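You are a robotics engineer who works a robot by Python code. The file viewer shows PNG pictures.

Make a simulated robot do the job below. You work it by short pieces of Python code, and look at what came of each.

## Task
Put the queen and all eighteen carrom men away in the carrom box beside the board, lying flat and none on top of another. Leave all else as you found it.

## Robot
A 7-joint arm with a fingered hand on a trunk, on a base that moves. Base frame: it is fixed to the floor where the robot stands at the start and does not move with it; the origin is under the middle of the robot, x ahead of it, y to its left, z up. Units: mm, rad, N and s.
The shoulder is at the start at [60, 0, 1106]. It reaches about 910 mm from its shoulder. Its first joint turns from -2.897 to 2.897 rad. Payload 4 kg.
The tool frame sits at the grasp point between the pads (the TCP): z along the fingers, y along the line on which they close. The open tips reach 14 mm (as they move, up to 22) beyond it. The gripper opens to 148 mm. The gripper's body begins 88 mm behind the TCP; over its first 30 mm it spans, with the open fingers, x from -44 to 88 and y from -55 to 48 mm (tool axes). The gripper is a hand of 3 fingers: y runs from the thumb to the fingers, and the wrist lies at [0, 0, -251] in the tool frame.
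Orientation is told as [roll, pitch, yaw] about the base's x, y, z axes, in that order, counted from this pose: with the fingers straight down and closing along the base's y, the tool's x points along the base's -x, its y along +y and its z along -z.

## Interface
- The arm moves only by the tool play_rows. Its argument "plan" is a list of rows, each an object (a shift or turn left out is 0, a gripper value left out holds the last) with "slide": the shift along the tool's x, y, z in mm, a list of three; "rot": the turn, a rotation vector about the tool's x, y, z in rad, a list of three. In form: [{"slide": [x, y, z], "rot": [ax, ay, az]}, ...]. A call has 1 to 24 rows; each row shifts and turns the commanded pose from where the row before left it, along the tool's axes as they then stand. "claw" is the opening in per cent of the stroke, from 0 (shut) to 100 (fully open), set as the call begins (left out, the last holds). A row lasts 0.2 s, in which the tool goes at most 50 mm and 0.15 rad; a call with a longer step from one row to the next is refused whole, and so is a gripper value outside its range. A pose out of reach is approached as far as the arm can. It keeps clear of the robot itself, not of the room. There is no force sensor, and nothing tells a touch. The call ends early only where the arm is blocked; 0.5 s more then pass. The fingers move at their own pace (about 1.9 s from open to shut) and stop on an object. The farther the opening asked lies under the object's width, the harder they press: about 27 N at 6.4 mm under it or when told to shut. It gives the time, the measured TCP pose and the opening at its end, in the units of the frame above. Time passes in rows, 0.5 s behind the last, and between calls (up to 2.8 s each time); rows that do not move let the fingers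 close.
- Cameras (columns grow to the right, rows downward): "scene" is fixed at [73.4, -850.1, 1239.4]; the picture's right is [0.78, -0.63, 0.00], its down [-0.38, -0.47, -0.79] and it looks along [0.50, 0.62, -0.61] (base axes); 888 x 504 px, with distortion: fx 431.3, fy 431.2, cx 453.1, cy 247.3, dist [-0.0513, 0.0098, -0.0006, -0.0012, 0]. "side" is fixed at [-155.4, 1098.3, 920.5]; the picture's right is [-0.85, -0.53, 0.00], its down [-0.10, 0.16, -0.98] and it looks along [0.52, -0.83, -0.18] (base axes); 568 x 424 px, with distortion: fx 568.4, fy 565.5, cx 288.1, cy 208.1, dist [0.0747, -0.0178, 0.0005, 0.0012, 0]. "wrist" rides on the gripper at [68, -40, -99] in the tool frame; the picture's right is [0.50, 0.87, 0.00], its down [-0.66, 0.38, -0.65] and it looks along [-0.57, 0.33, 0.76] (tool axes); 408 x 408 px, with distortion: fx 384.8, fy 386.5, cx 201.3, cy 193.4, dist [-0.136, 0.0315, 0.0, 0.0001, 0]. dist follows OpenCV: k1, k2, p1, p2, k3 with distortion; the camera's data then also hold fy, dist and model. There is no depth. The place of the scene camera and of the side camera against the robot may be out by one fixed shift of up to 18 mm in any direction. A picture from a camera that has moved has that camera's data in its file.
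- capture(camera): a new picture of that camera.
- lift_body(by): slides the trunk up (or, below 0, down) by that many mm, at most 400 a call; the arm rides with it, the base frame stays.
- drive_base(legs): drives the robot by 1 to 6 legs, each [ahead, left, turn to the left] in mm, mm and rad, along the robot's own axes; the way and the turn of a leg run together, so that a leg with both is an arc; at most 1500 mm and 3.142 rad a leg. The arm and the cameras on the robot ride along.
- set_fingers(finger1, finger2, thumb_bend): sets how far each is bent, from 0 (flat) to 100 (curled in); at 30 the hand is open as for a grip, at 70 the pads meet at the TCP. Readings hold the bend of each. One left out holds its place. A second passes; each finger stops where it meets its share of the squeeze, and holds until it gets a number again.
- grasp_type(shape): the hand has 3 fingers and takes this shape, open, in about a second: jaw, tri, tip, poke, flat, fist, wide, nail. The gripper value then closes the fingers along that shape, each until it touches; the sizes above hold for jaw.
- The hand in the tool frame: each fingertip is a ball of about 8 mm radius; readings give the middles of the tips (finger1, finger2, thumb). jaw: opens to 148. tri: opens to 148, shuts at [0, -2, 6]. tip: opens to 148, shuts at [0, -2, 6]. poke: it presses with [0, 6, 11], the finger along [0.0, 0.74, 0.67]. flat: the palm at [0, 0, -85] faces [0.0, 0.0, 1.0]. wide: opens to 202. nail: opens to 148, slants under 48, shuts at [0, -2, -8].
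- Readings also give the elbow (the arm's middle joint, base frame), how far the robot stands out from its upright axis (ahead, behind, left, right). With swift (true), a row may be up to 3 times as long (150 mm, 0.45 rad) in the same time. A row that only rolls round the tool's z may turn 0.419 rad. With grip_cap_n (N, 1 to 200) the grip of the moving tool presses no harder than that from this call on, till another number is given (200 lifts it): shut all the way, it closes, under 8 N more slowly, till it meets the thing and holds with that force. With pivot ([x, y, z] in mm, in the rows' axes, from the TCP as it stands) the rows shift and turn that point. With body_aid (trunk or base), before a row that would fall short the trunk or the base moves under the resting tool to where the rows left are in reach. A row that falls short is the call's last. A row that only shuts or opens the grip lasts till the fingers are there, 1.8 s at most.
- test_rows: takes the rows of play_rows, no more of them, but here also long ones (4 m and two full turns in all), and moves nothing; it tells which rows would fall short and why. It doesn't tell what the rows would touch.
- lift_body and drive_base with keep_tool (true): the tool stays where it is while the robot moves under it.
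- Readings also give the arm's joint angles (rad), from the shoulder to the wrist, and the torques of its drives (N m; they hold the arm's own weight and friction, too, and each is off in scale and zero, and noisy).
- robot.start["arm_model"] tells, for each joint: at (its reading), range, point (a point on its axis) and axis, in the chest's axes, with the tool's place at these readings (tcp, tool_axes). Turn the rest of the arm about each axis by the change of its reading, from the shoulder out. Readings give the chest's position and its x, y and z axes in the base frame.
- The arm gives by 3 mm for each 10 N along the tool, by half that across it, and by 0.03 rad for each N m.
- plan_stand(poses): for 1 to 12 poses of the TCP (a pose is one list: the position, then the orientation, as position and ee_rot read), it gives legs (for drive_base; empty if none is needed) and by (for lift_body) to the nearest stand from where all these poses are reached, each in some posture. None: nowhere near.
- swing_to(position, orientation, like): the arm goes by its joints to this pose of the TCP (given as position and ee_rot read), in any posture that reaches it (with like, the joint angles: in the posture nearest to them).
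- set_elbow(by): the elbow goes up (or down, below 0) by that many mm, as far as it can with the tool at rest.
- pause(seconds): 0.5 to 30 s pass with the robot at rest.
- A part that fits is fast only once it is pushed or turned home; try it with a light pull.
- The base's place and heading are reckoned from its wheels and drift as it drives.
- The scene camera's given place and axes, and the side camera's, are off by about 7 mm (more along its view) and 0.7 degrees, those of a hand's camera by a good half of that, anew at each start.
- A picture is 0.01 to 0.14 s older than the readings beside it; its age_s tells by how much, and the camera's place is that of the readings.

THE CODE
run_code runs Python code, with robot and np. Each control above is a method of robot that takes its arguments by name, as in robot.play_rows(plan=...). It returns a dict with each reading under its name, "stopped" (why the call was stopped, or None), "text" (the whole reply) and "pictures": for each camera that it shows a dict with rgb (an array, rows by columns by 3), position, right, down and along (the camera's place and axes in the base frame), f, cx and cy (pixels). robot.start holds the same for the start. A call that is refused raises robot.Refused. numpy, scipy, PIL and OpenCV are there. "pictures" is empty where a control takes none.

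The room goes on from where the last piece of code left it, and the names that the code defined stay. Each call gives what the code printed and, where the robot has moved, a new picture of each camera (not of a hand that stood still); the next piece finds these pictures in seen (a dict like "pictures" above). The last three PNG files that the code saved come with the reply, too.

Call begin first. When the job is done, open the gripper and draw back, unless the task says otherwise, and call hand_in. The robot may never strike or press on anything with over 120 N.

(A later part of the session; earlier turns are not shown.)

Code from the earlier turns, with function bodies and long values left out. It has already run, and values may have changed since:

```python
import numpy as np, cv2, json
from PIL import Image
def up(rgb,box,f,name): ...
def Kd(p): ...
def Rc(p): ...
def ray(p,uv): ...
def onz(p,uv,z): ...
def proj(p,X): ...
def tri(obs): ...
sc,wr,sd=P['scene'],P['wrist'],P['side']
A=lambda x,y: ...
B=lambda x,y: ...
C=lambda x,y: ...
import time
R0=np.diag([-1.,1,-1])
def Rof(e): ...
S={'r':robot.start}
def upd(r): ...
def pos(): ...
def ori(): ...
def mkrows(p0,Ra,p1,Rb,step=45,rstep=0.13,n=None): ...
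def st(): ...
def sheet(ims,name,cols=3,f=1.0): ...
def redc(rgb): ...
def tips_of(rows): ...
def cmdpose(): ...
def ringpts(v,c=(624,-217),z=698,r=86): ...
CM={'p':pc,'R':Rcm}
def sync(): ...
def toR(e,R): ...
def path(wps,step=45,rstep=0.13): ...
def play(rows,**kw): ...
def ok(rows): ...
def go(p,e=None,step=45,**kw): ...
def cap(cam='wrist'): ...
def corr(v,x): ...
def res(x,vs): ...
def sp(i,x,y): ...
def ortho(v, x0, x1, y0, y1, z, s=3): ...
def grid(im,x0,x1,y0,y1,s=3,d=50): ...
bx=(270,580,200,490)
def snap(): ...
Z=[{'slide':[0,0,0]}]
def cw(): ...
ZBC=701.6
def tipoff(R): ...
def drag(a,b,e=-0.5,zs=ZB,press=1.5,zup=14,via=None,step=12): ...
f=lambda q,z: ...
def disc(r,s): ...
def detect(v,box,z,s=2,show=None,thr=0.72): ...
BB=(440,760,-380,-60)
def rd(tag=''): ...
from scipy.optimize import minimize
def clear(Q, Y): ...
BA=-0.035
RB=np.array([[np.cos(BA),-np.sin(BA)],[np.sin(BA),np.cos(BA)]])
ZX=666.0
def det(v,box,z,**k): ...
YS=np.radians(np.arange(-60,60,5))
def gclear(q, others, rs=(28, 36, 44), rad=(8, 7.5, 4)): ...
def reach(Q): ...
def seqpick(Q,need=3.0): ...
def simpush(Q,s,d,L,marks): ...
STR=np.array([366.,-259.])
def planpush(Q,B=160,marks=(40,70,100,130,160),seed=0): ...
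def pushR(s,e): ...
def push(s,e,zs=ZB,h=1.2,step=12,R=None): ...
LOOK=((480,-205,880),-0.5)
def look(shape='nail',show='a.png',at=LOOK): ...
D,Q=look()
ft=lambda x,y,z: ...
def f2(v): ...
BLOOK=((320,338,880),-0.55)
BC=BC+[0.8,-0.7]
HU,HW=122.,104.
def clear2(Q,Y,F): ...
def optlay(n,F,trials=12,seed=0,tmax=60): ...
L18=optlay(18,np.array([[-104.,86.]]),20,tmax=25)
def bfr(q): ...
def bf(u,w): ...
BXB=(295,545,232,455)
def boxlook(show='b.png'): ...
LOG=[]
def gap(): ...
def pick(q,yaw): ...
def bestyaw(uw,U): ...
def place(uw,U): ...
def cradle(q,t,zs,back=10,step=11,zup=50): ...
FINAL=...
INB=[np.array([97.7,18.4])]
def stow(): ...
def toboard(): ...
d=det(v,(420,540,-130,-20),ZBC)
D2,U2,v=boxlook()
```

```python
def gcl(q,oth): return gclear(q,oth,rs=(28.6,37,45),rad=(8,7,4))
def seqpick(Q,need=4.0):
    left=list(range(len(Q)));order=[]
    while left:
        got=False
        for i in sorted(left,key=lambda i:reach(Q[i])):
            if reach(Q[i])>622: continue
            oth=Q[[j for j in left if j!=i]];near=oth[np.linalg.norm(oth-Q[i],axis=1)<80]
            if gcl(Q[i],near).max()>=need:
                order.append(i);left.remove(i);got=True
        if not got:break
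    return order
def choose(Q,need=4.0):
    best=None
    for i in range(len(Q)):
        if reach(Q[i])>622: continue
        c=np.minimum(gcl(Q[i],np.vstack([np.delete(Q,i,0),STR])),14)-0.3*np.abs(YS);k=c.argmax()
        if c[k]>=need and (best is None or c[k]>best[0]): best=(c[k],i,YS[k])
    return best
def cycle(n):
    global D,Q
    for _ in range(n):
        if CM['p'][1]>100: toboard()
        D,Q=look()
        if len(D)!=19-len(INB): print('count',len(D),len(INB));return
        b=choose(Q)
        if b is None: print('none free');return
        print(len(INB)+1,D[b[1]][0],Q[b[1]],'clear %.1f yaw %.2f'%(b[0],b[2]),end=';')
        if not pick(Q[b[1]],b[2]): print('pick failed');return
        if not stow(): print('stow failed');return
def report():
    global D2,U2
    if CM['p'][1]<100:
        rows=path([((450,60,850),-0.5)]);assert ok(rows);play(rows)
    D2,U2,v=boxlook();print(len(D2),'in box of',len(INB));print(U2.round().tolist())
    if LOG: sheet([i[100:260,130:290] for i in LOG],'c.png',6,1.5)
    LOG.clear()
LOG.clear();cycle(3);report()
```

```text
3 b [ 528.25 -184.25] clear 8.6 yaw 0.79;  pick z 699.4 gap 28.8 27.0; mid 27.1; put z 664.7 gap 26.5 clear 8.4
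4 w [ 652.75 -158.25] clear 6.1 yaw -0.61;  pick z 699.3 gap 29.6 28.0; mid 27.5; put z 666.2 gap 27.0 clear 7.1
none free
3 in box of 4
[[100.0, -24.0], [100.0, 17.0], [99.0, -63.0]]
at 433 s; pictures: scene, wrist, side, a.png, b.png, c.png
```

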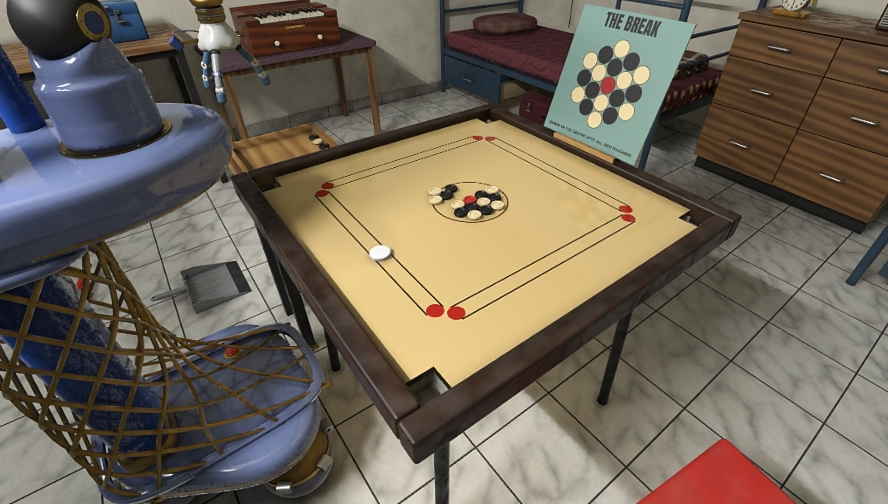

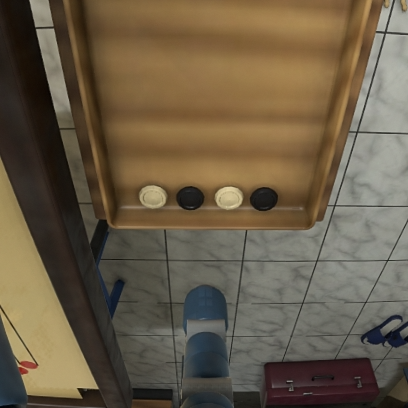

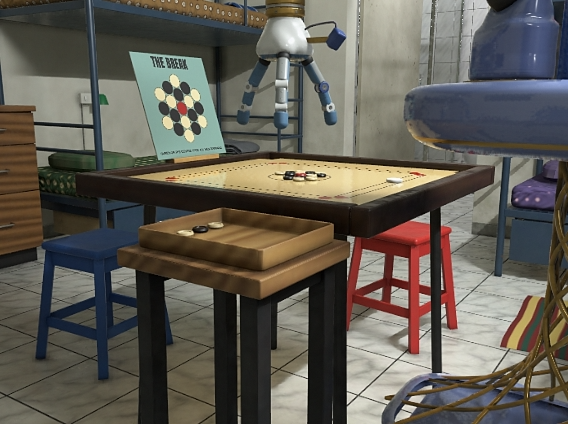

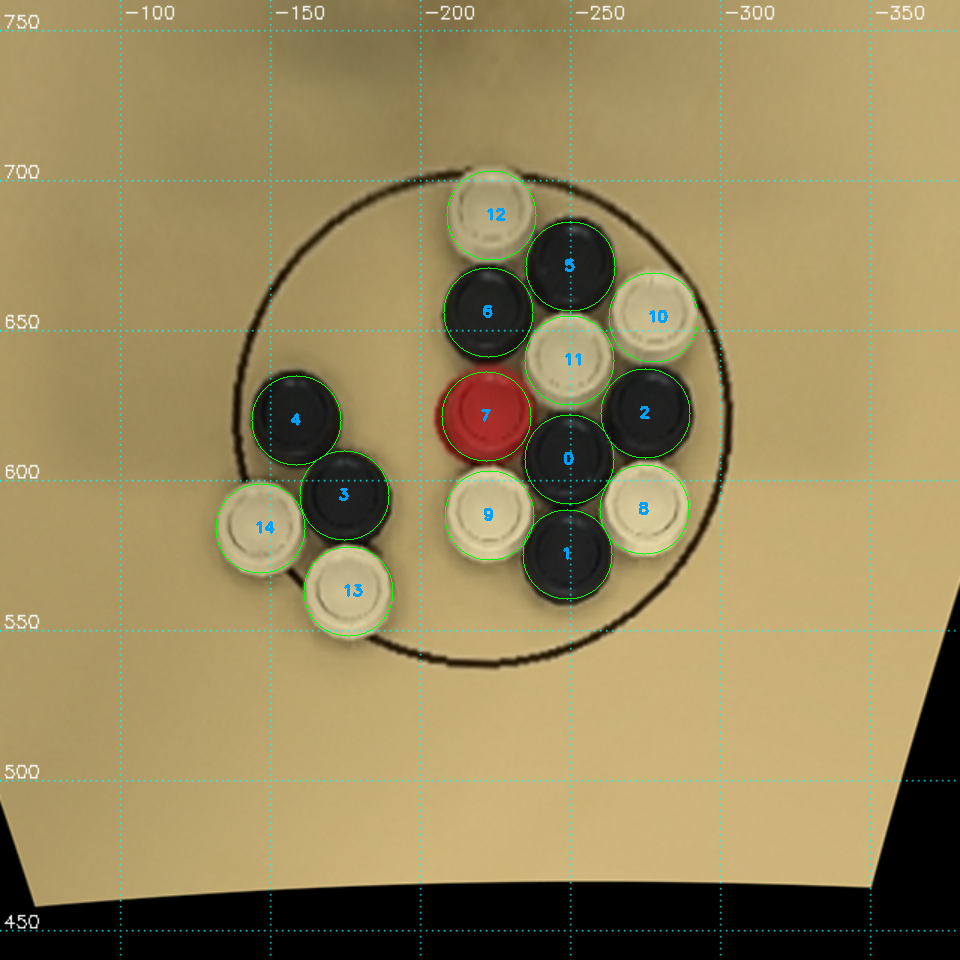

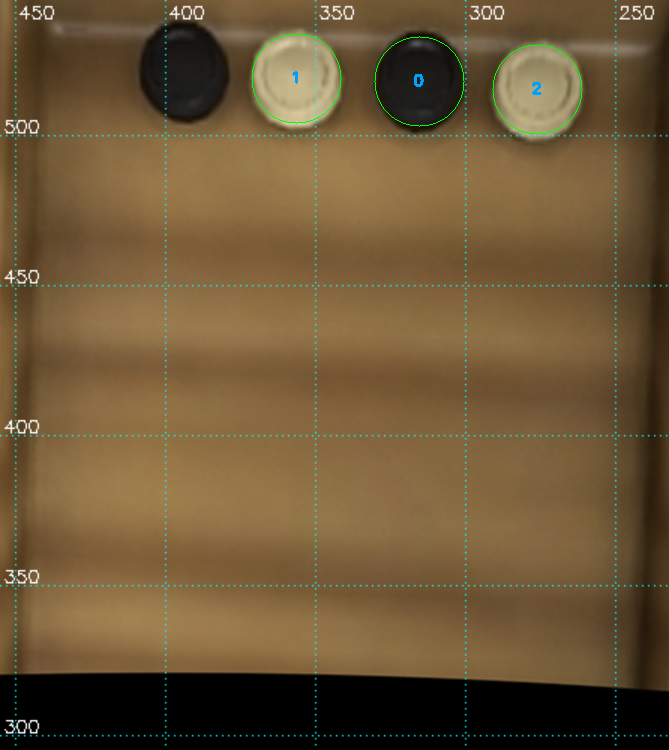

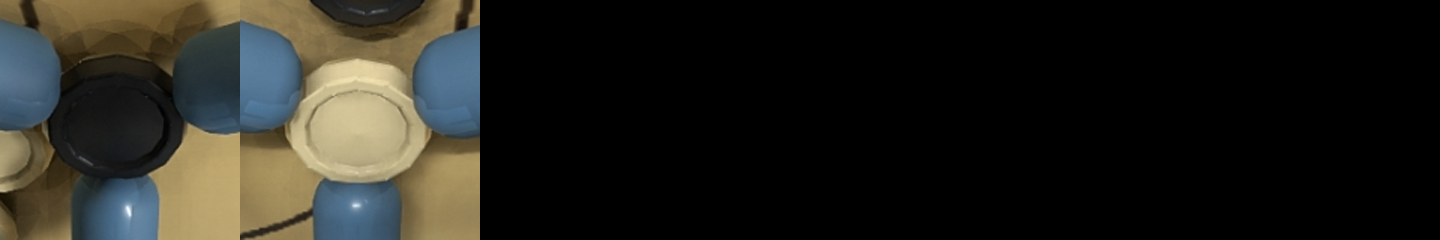

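```python
def detect(v,box,z,s=2,show=None,thr=0.72):
    im=ortho(v,*box,z+4,s);f=cv2.GaussianBlur(im.astype(np.float32),(0,0),0.8)
    valid=im.sum(2)>0
    r,g,b=f[...,0]+1,f[...,1]+1,f[...,2]+1
    br=b/r;bg=np.median(br[valid&(r>90)&(br<0.8)&(g/r>0.55)])
    blk=valid&(f.max(2)<70)&(br>0.62)&(br<1.45)
    red=valid&(g/r<0.45)&(r>60)
    wht=valid&(br>bg+0.075)&(br<0.88)&(r>85)&(g/r>0.8)
    n=int(np.ceil(15*s))+1
    k2=disc(15,s)*np.exp(-0.5*(np.hypot(*np.mgrid[-n:n+1,-n:n+1])/(14*s))**2).astype(np.float32);k2/=k2.sum()
    out=[]
    for name,m in(('b',blk),('r',red),('w',wht)):
        m=cv2.morphologyEx(m.astype(np.uint8),cv2.MORPH_CLOSE,np.ones((3,3),np.uint8)).astype(np.float32)
        sc_=cv2.GaussianBlur(cv2.filter2D(m,-1,k2,borderType=cv2.BORDER_CONSTANT),(0,0),1.5*s)
        for _ in range(25):
            i,j=np.unravel_index(sc_.argmax(),sc_.shape)
            if sc_[i,j]<thr:break
            out.append((name,box[1]-(i+.5)/s,box[3]-(j+.5)/s,float(sc_[i,j])))
            cv2.circle(sc_,(int(j),int(i)),int(26*s),0,-1)
    if show:
        o_=grid(im,*box,s)
        for n_,(c,x,y,q) in enumerate(out):
            pt=(int((box[3]-y)*s),int((box[1]-x)*s));cv2.circle(o_,pt,int(15*s),(0,255,0),1);cv2.putText(o_,str(n_),(pt[0]-6,pt[1]+4),0,0.45,(0,160,255),1)
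        Image.fromarray(o_).save(show)
    return out
_det=detect
def planpush(Q,B=500,marks=(30,50,70,100,130,160),seed=0):
    rng=np.random.default_rng(seed);s=[];d=[]
    while len(s)<B:
        q=Q[rng.integers(len(Q))];a=rng.uniform(0,2*np.pi);p=q+rng.uniform(27,36)*np.array([np.cos(a),np.sin(a)])
        if np.linalg.norm(Q-p,axis=1).min()<27: continue
        b=a+np.pi+rng.normal(0,0.4);s.append(p);d.append([np.cos(b),np.sin(b)])
    s=np.array(s);d=np.array(d);o=simpush(Q,s,d,max(marks),marks);res=[]
    for L,XX in o.items():
        for k,X in enumerate(XX):
            if X[:,0].min()<505 or X[:,1].min()<-320 or X[:,1].max()>-90: continue
            pen=np.maximum(reach(X)-615,0).sum()/30
            dd=np.linalg.norm(X[:,None]-X,axis=2)[np.triu_indices(len(X),1)]
            res.append([-np.maximum(55-dd,0).sum()/60-pen-L/400,s[k],d[k],L,X])
    res.sort(key=lambda r:-r[0]);res=res[:150]
    for r in res: r.append(len(seqpick(r[4].astype(float),5)));r[0]+=0.5*r[-1]
    res.sort(key=lambda r:-r[0]);return res[0]
def spread(n,want=99):
    global D,Q
    if CM['p'][1]>100: toboard()
    D,Q=look()
    for k in range(n):
        if len(D)!=19-len(INB): print('count',len(D));return
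        if len(seqpick(Q))>=min(want,len(Q)): break
        pl=planpush(Q,seed=k);print('push',pl[1].round(),pl[2].round(2),pl[3],'expect',pl[5])
        sync();push(pl[1],pl[1]+pl[2]*pl[3])
        D,Q=look();print(len(D),'free',len(seqpick(Q)))
spread(3)
```

```text
push [ 684. -288.] [-0.95  0.3 ] 160 expect 4
push end [527.1, -240.3, 716.4] 0.0 [[15.8, 9.7, -32.0], [-16.7, 10.7, -33.1], [-0.1, -0.3, 5.8]] -17.23 -3.21
15 free 0
push [ 613. -253.] [-0.56  0.83] 160 expect 6
push end [524.4, -120.8, 716.0] 0.3 [[17.4, 10.0, -32.2], [-16.1, 10.5, -31.8], [0.3, -0.5, 6.3]] -18.33 -4.38
15 free 2
push [ 472. -107.] [ 0.93 -0.36] 160 expect 2
push end [621.5, -163.4, 715.8] 0.2 [[16.2, 9.8, -32.4], [-16.7, 8.3, -33.2], [-0.2, -0.1, 6.2]] -21.39 -5.23
15 free 1
at 471 s; pictures: scene, wrist, side, a.png
```

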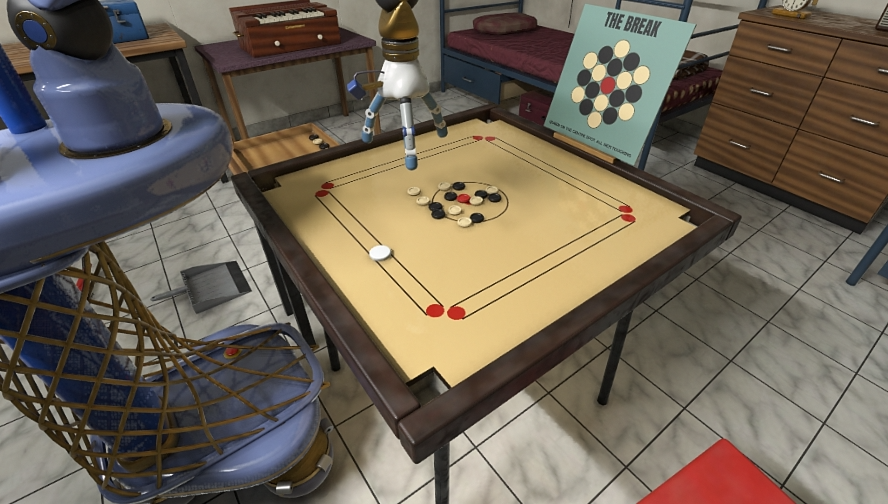

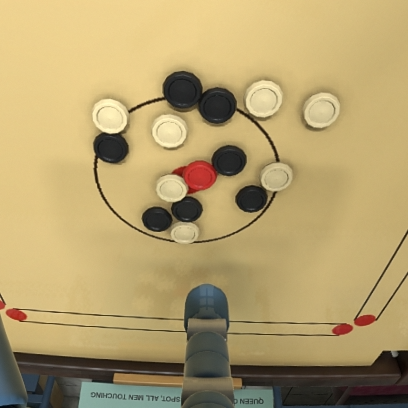

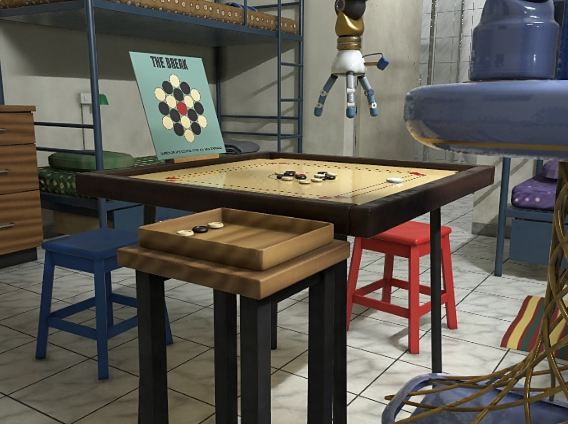

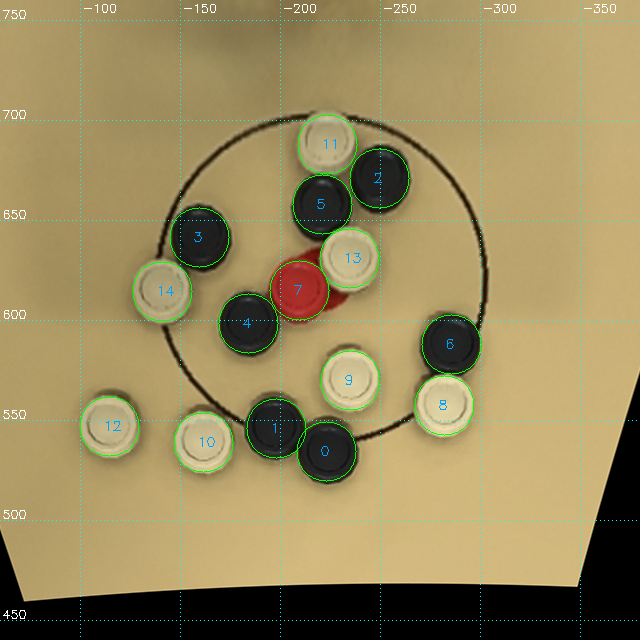

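```python
def gcl(q,oth): return gclear(q,oth,rs=(28.6,37,45),rad=(8,6.5,2.5))
def planpush2(Q,seed=0):
    s=[];d=[]
    for q in Q:
        for a in np.radians(np.arange(0,360,10)):
            u=np.array([np.cos(a),np.sin(a)])
            for back in(30,27):
                p=q-back*u
                if np.linalg.norm(Q-p,axis=1).min()>=26.5: s.append(p);d.append(u);break
    s=np.array(s);d=np.array(d);marks=(30,46,62,80,100);o=simpush(Q,s,d,100,marks);res=[]
    for L,XX in o.items():
        for k,X in enumerate(XX):
            mv=np.linalg.norm(X-Q,axis=1)>1.5;M=X[mv]
            if len(M)==0 or M[:,0].min()<505 or M[:,1].min()<-325 or M[:,1].max()>-90: continue
            pen=np.maximum(reach(X)-615,0).sum()/25
            dd=np.linalg.norm(X[:,None]-X,axis=2)[np.triu_indices(len(X),1)]
            res.append([-np.maximum(60-dd,0).sum()/80-pen-L/200-0.6*(mv.sum()-1),s[k],d[k],L,X])
    res.sort(key=lambda r:-r[0]);res=res[:250]
    for r in res: r.append(len(seqpick(r[4].astype(float),4.5)));r[0]+=0.6*r[-1]
    res.sort(key=lambda r:-r[0]);return res[0]
def look(shape='nail',show='a.png',at=LOOK):
    rows=path([at]);assert ok(rows);play(rows)
    upd(robot.grasp_type(shape=shape));play(Z)
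    v=cw();D=det(v,BB,ZBC,show=show)
    R_=[d for d in D if d[0]=='r']
    D=[d for d in D if not(d[0]=='r' and np.hypot(d[1]-622.5,d[2]+220.5)<5 and (len(R_)>1 or QUEEN['in']))]
    return D,np.array([d[1:3] for d in D])
QUEEN={'in':False}
def cycle(n,maxpush=4):
    global D,Q
    done=0;pushes=0
    while done<n and len(INB)<19:
        if CM['p'][1]>100: toboard()
        D,Q=look()
        if len(D)!=19-len(INB): print('count',len(D),len(INB));return
        b=choose(Q,3.5)
        if b is None:
            if pushes>=maxpush: print('none free');return
            pl=planpush2(Q);print('push',pl[1].round(),pl[2].round(2),pl[3],'expect',pl[5],end='; ')
            sync();push(pl[1],pl[1]+pl[2]*pl[3]);pushes+=1;continue
        print(len(INB)+1,D[b[1]][0],Q[b[1]],'clear %.1f yaw %.2f'%(b[0],b[2]),end=';')
        if not pick(Q[b[1]],b[2]): print('pick failed');return
        if not stow(): print('stow failed');return
        if D[b[1]][0]=='r': QUEEN['in']=True
        done+=1
def rd(tag=''):
    r=S['r'];print(tag,r['position'],r['finger_gap'],r['joint torques'][1])
cycle(4);report()
```

```text
5 w [ 546.75 -114.25] clear 13.8 yaw 0.79;  pick z 699.3 gap 28.7 27.8; mid 27.4; put z 665.6 gap 27.2 clear 11.5
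push [ 574. -208.] [-0.94  0.34] 46 expect 6; push end [532.6, -192.3, 715.0] 0.1 -18.92
6 w [ 570.25 -236.25] clear 7.8 yaw -0.96;  pick z 700.1 gap 28.7 27.3; mid 27.2; put z 667.3 gap 27.0 clear 7.0
7 b [ 533.75 -222.75] clear 6.7 yaw 0.00;  pick z 699.3 gap 28.5 27.4; mid 27.2; put z 665.9 gap 27.1 clear 7.0
8 w [ 539.75 -159.75] clear 6.8 yaw 0.17;  pick z 698.6 gap 29.6 28.9; mid 28.2; put z 664.5 gap 28.1 clear 6.6
8 in box of 8
[[65.0, -23.0], [101.0, -24.0], [101.0, 55.0], [100.0, 17.0], [66.0, 16.0], [100.0, -64.0], [64.0, -63.0], [67.0, 58.0]]
at 602 s; pictures: scene, wrist, side, a.png, b.png, c.png
```

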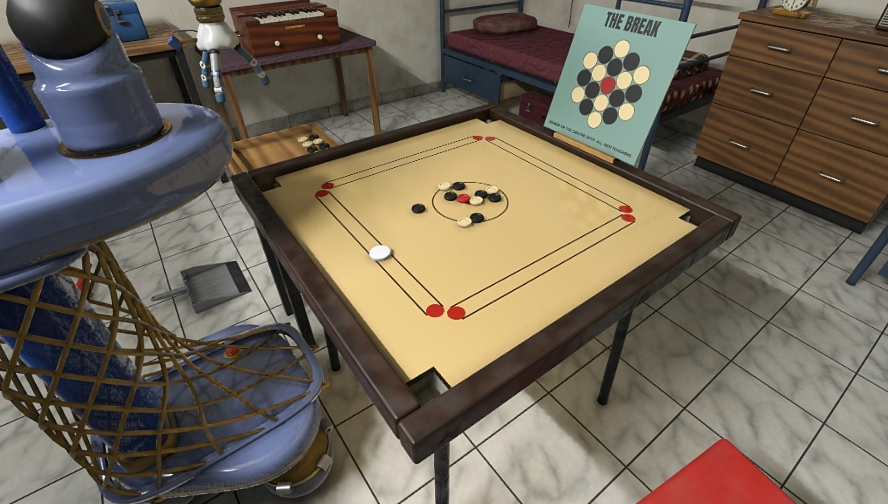

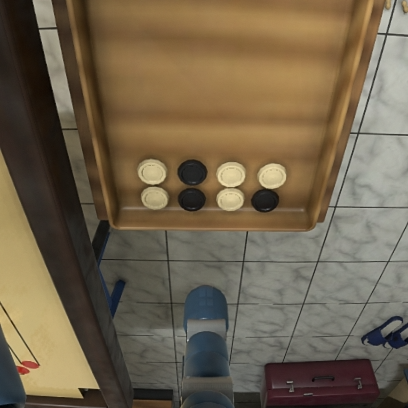

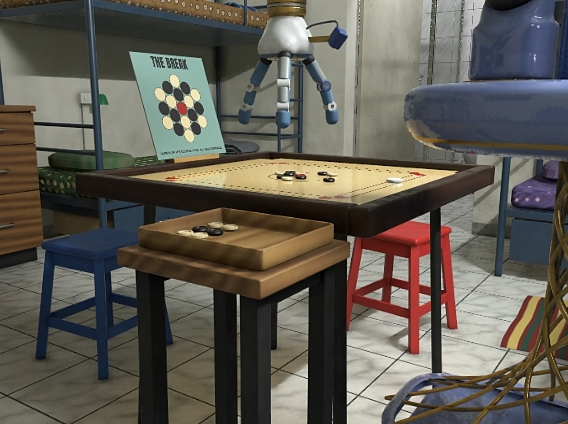

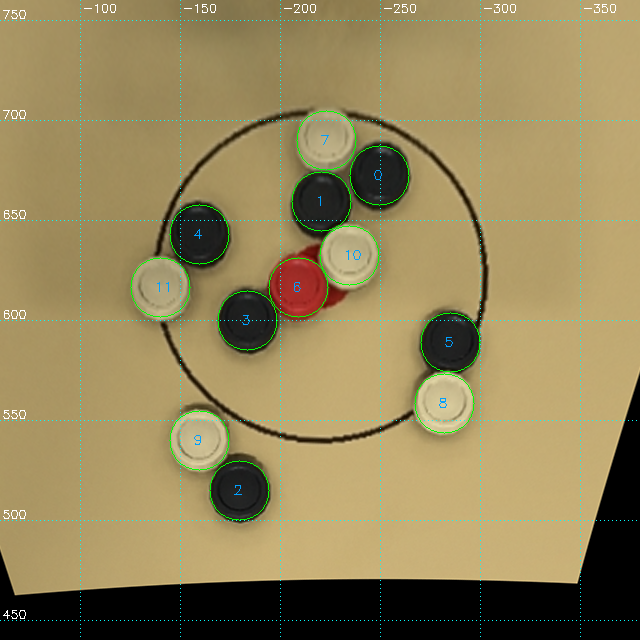

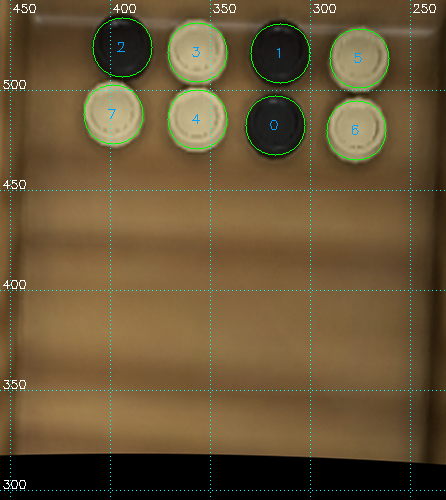

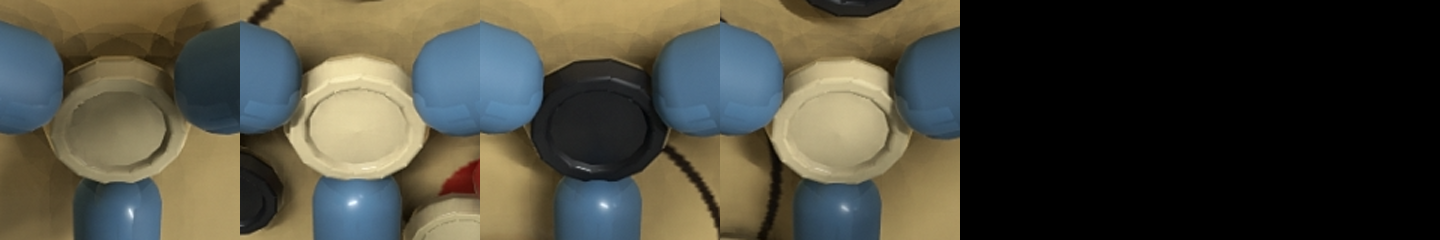

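```python
cycle(4);report()
```

```text
9 b [ 512.25 -180.25] clear 14.0 yaw 0.00;  pick z 699.6 gap 29.3 28.0; mid 27.2; put z 666.2 gap 27.3 clear 11.5
10 w [ 556.75 -281.75] clear 6.3 yaw 0.44;  pick z 699.6 gap 28.6 28.1; mid 27.3; put z 665.3 gap 27.2 clear 7.0
11 b [ 587.25 -284.25] clear 14.0 yaw -0.09;  pick z 699.6 gap 29.2 28.3; mid 28.3; put z 666.3 gap 27.9 clear 7.0
12 b [ 599.75 -183.75] clear 3.6 yaw -0.52;  pick z 699.7 gap 28.8 28.2; mid 27.2; put z 665.7 gap 27.1 clear 6.6
12 in box of 12
[[29.0, -23.0], [29.0, -64.0], [30.0, 56.0], [64.0, -23.0], [100.0, -24.0], [100.0, 54.0], [99.0, 17.0], [99.0, -64.0], [67.0, 58.0], [65.0, 16.0], [63.0, -63.0], [30.0, 16.0]]
at 728 s; pictures: scene, wrist, side, a.png, b.png, c.png
```

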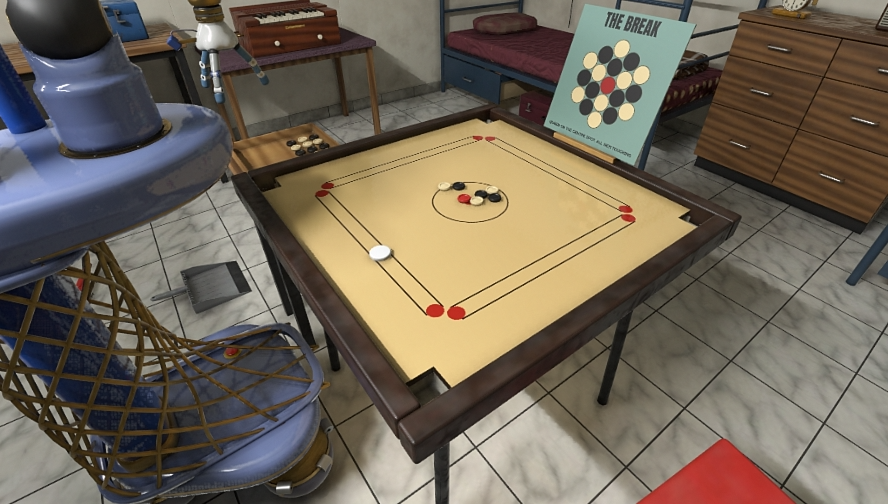

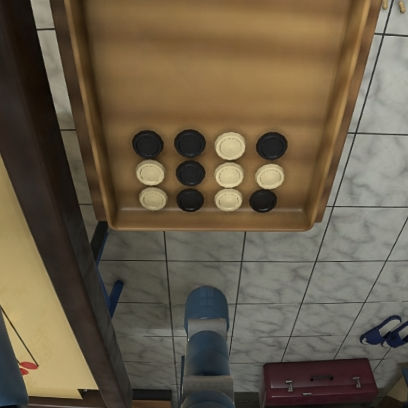

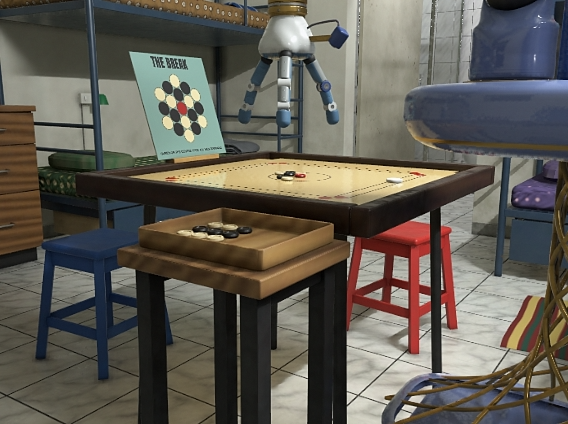

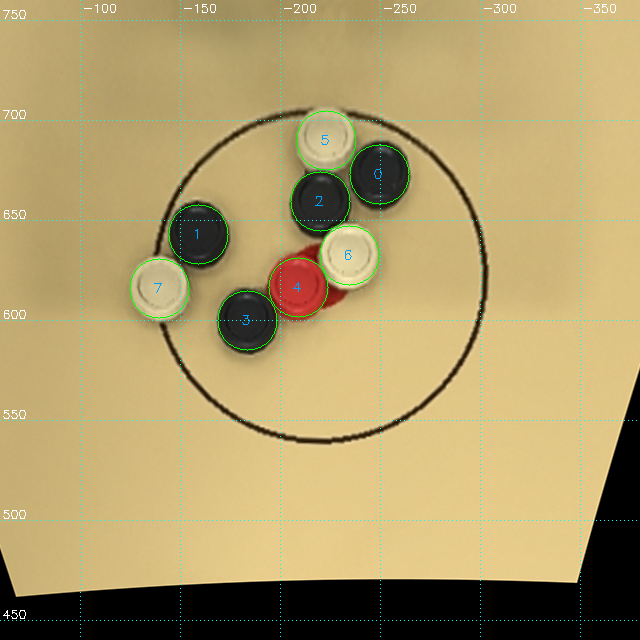

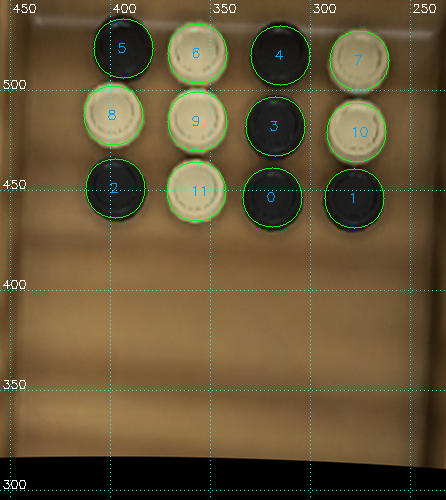

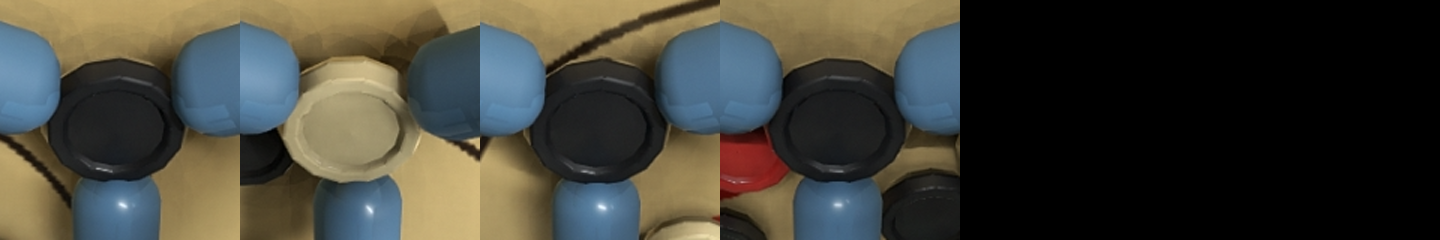

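```python
cycle(4);report();print(QUEEN)
```

```text
13 w [ 614.75 -139.75] clear 7.5 yaw -0.09;  pick z 699.7 gap 29.6 27.7; mid 27.7; put z 664.2 gap 27.7 clear 11.5
14 b [ 641.75 -159.75] clear 13.8 yaw 0.79;  pick z 699.2 gap 29.2 27.8; mid 27.8; put z 664.4 gap 27.7 clear 7.0
push [ 718. -228.] [-0.98  0.17] 100 expect 3; push end [614.4, -211.0, 716.0] 0.0 -19.26
push [ 652. -226.] [0. 1.] 46 expect 4; push end [650.6, -180.9, 715.0] 0.0 -19.9
15 w [ 652.25 -161.25] clear 14.0 yaw 0.00;  pick z 700.7 gap 29.3 28.3; mid 27.6; put z 664.7 gap 27.6 clear 7.0
16 w [ 626.75 -241.75] clear 10.3 yaw 0.52;  pick z 699.4 gap 28.7 28.2; mid 27.1; put z 664.2 gap 26.9 clear 6.6
16 in box of 16
[[29.0, 57.0], [28.0, -22.0], [-6.0, 18.0], [28.0, -62.0], [63.0, -21.0], [99.0, 56.0], [99.0, -23.0], [98.0, 18.0], [97.0, -62.0], [64.0, 18.0], [66.0, 59.0], [61.0, -62.0], [29.0, 17.0], [-6.0, 58.0], [-5.0, -22.0], [-8.0, -60.0]]
{'in': False}
at 875 s; pictures: scene, wrist, side, a.png, b.png, c.png
```

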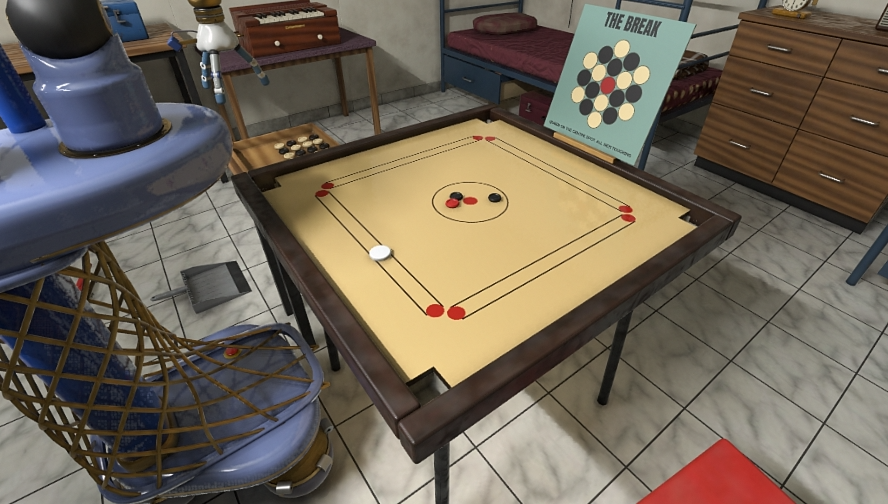

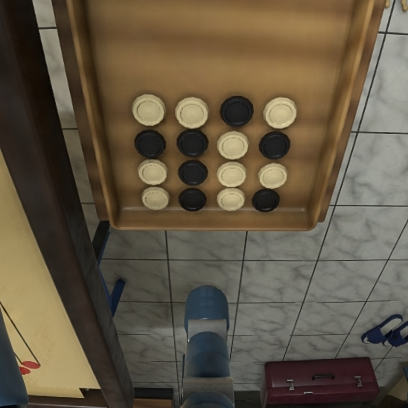

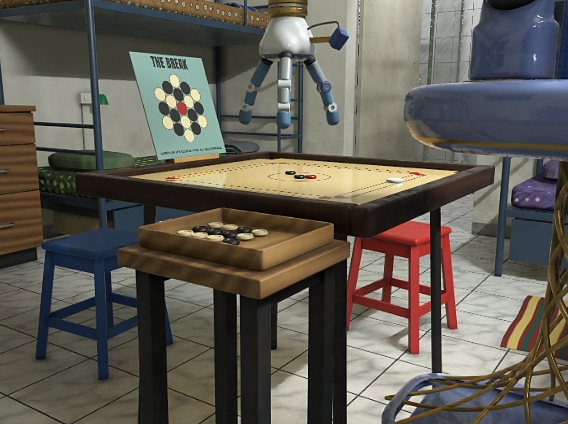

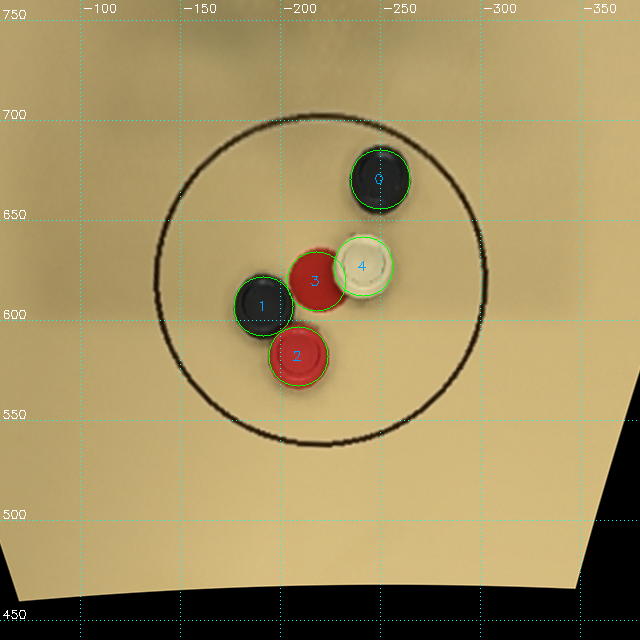

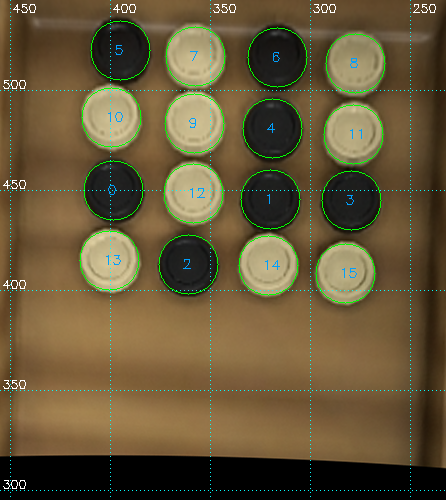

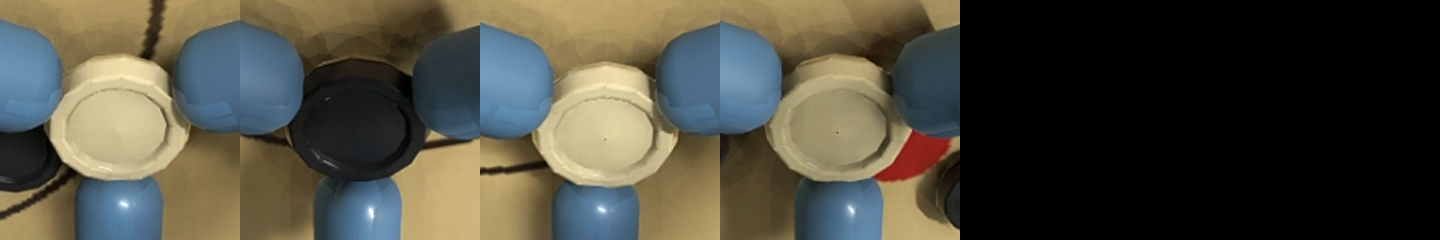

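```python
INB[:]=[u for u in U2]
best=None
for u1 in (-58,-62,-66):
  for w1 in (52,56,60):
    for u3 in (-58,-64,-70,-76):
      for order in ([0,1,2],[2,0,1]):
        c3=[(u1,w1),(u1,-w1),(u3,0)];c3=[c3[i] for i in order];U=np.array(INB);cs=[]
        for p_ in c3:
            cs.append(bestyaw(np.array(p_,float),U)[1]);U=np.vstack([U,p_])
        if best is None or min(cs)>best[0]:best=(min(cs),c3,cs)
print(best);FINAL[16:]=best[1]
assert best[0]>4.5
cycle(3);report();print(QUEEN)
```

```text
(np.float64(4.594290057217727), [(-58, 52), (-58, -52), (-64, 0)], [np.float64(5.507329902224472), np.float64(4.594290057217727), np.float64(5.296225250082235)])
17 b [ 607.25 -191.25] clear 6.6 yaw 0.09;  pick z 699.9 gap 29.2 28.2; mid 27.9; put z 667.2 gap 27.4 clear 5.5
18 r [ 580.25 -210.25] clear 14.0 yaw 0.00;  pick z 700.3 gap 28.6 27.2; mid 27.2; put z 664.3 gap 27.7 clear 4.6
push [ 691. -273.] [-0.64  0.77] 62 expect 1; push end [649.4, -225.1, 714.5] 0.2 -19.86
19 b [ 645.75 -205.75] clear 14.0 yaw 0.00;  pick z 699.5 gap 30.2 28.3; mid 27.8; put z 666.1 gap 27.8 clear 5.3
19 in box of 19
[[29.0, -64.0], [28.0, -23.0], [30.0, 56.0], [-65.0, -4.0], [64.0, -23.0], [-59.0, 48.0], [-6.0, 17.0], [100.0, -24.0], [100.0, 55.0], [-62.0, -53.0], [99.0, 17.0], [98.0, -63.0], [66.0, 58.0], [65.0, 16.0], [30.0, 15.0], [63.0, -63.0], [-6.0, 56.0], [-8.0, -62.0], [-5.0, -23.0]]
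{'in': True}
at 956 s; pictures: scene, wrist, side, a.png, b.png, c.png
```

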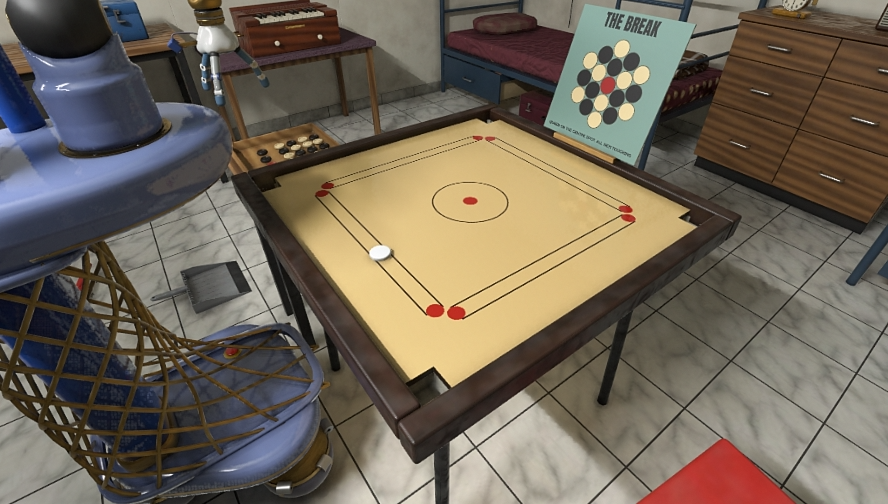

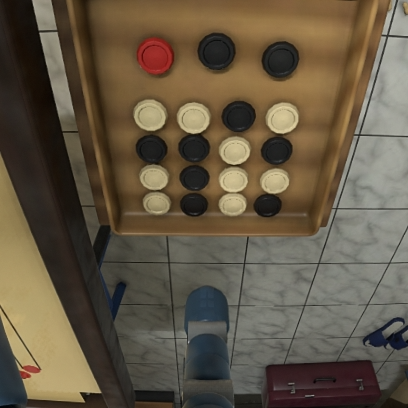

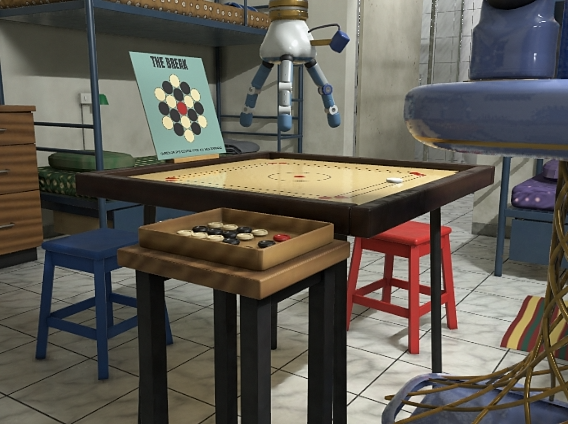

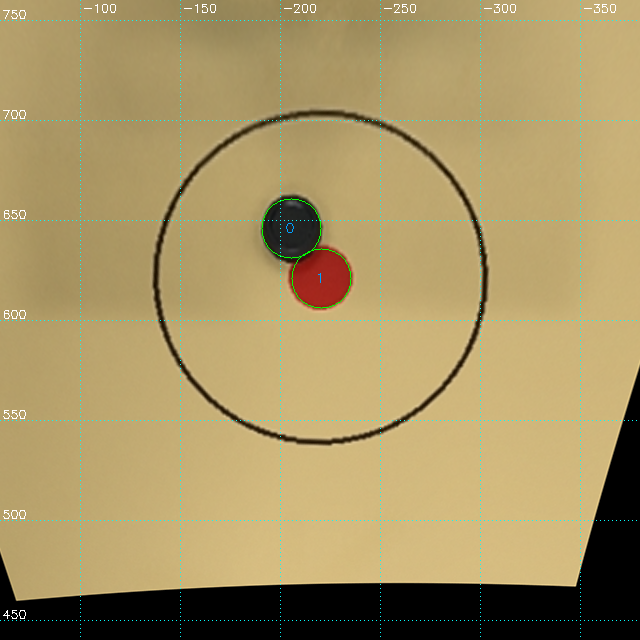

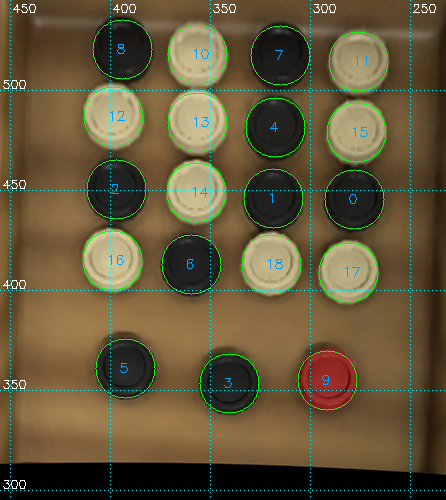

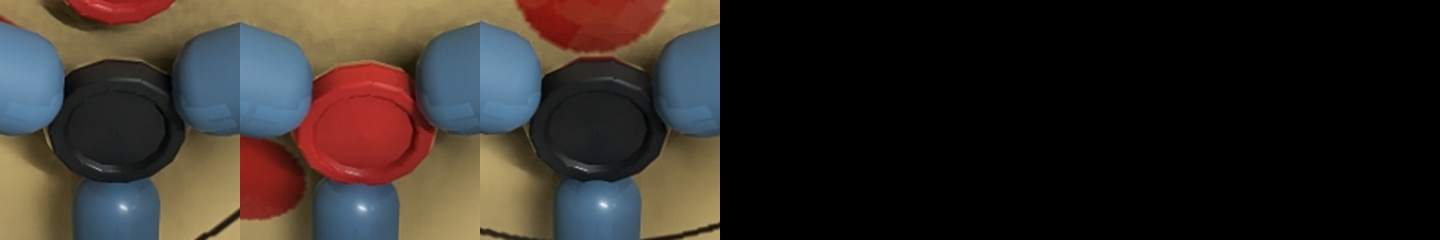

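```python
rows=path([((400,338,900),Rof([0,0.35,0])@np.linalg.inv(R0)@Rof([0,0,-0.55]))]);assert ok(rows);play(rows)
v=cw();Df=det(v,BXB,ZX+1);X=np.array([d[1:3] for d in Df])
dd=np.linalg.norm(X[:,None]-X,axis=2)+np.eye(len(X))*99
print(len(Df),{c:sum(d[0]==c for d in Df) for c in 'bwr'},'min distance',dd.min().round(1))
Image.fromarray(grid(ortho(v,*bx,ZX+8,3.2),*bx,3.2)).save('a.png')
upd(robot.grasp_type(shape='jaw'));sync()
rows=path([((400,100,920),0.0),((340,-200,930),0.0)]);assert ok(rows);play(rows,claw=100,grip_cap_n=200)
upd(robot.pause(seconds=2));st()
a=cap('scene');b=cap('side')
print('striker px start/now',[np.argwhere((k['rgb'][235:270,360:400].min(2)>190)).mean(0).round(1) for k in (sc,a)])
sheet([sd['rgb'][150:320,90:420],b['rgb'][150:320,90:420]],'b.png',1,3)
```

```text
19 {'b': 9, 'w': 9, 'r': 1} min distance 33.0
{'time': 963.1, 'position': [342.3, -199.6, 930.0], 'ee_rot': [0.001, -0.003, 0.002], 'finger_gap': 147.8, 'joint angles': [-0.093, 0.368, -0.803, 2.243, 0.428, 0.681, -2.587], 'joint torques': [-0.94, -9.87, -1.7, -4.96, 0.01, -0.12, 0.09], 'chest position': [0.3, 0.5, 1106.7], 'robot x, y, heading': [1.7, -0.3, 0.001]}
striker px start/now [array([17.5, 16.7]), array([16.8, 19. ])]
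at 963 s; pictures: scene, wrist, side, a.png, b.png
```

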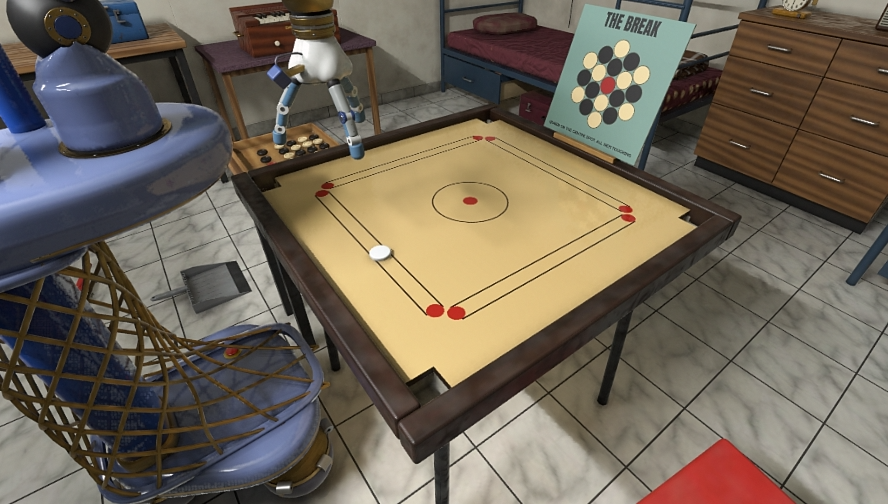

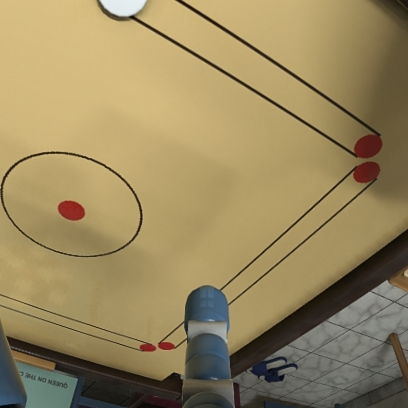

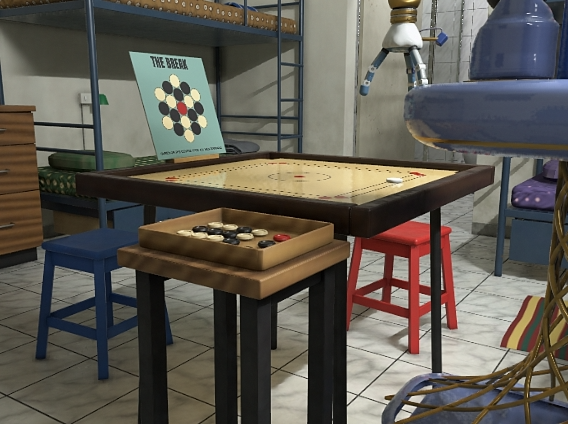

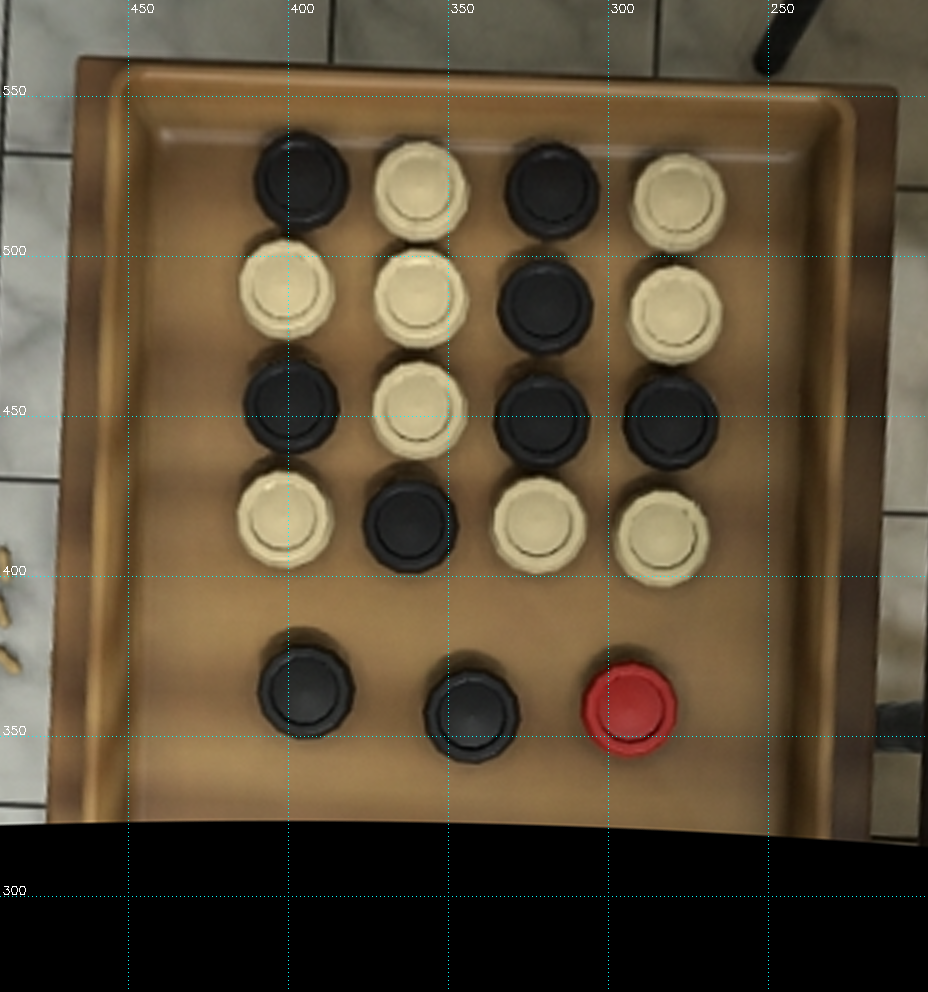

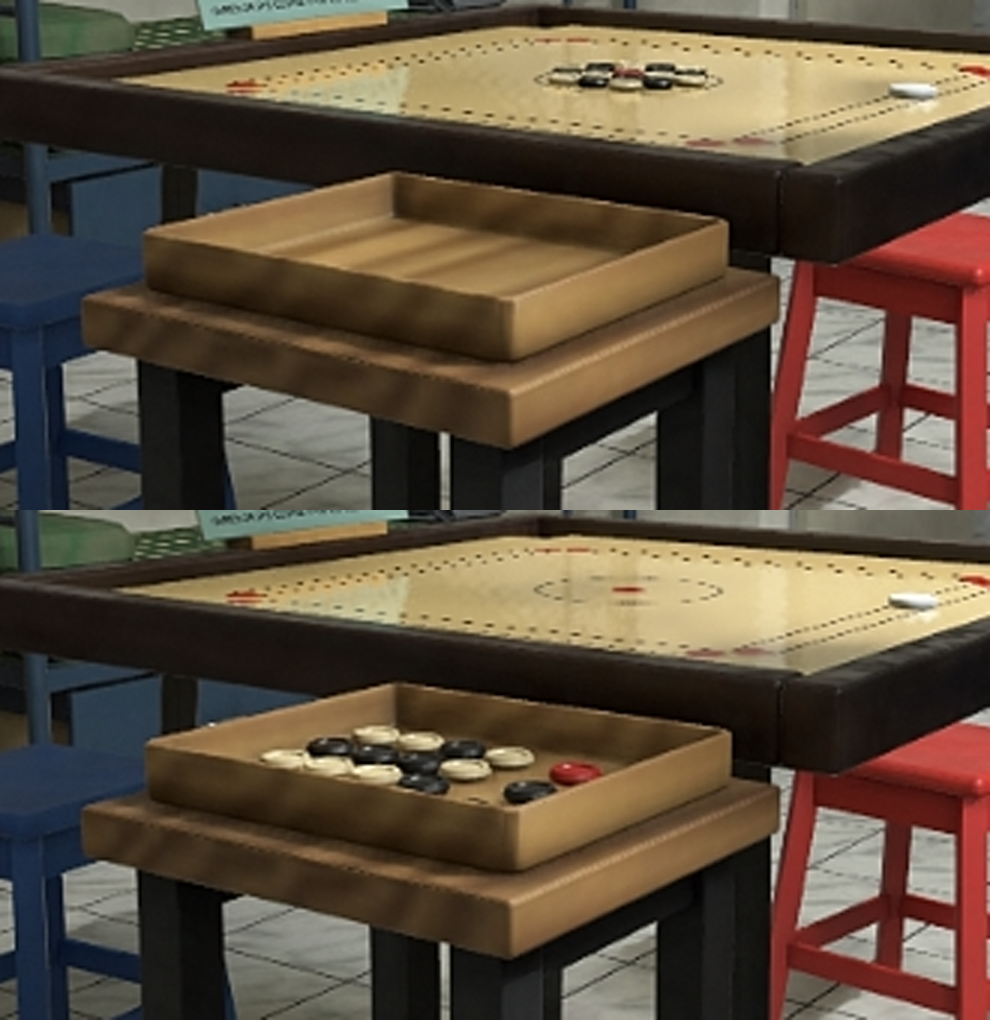

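Request:
hand_in()

```text
Handed in.
```

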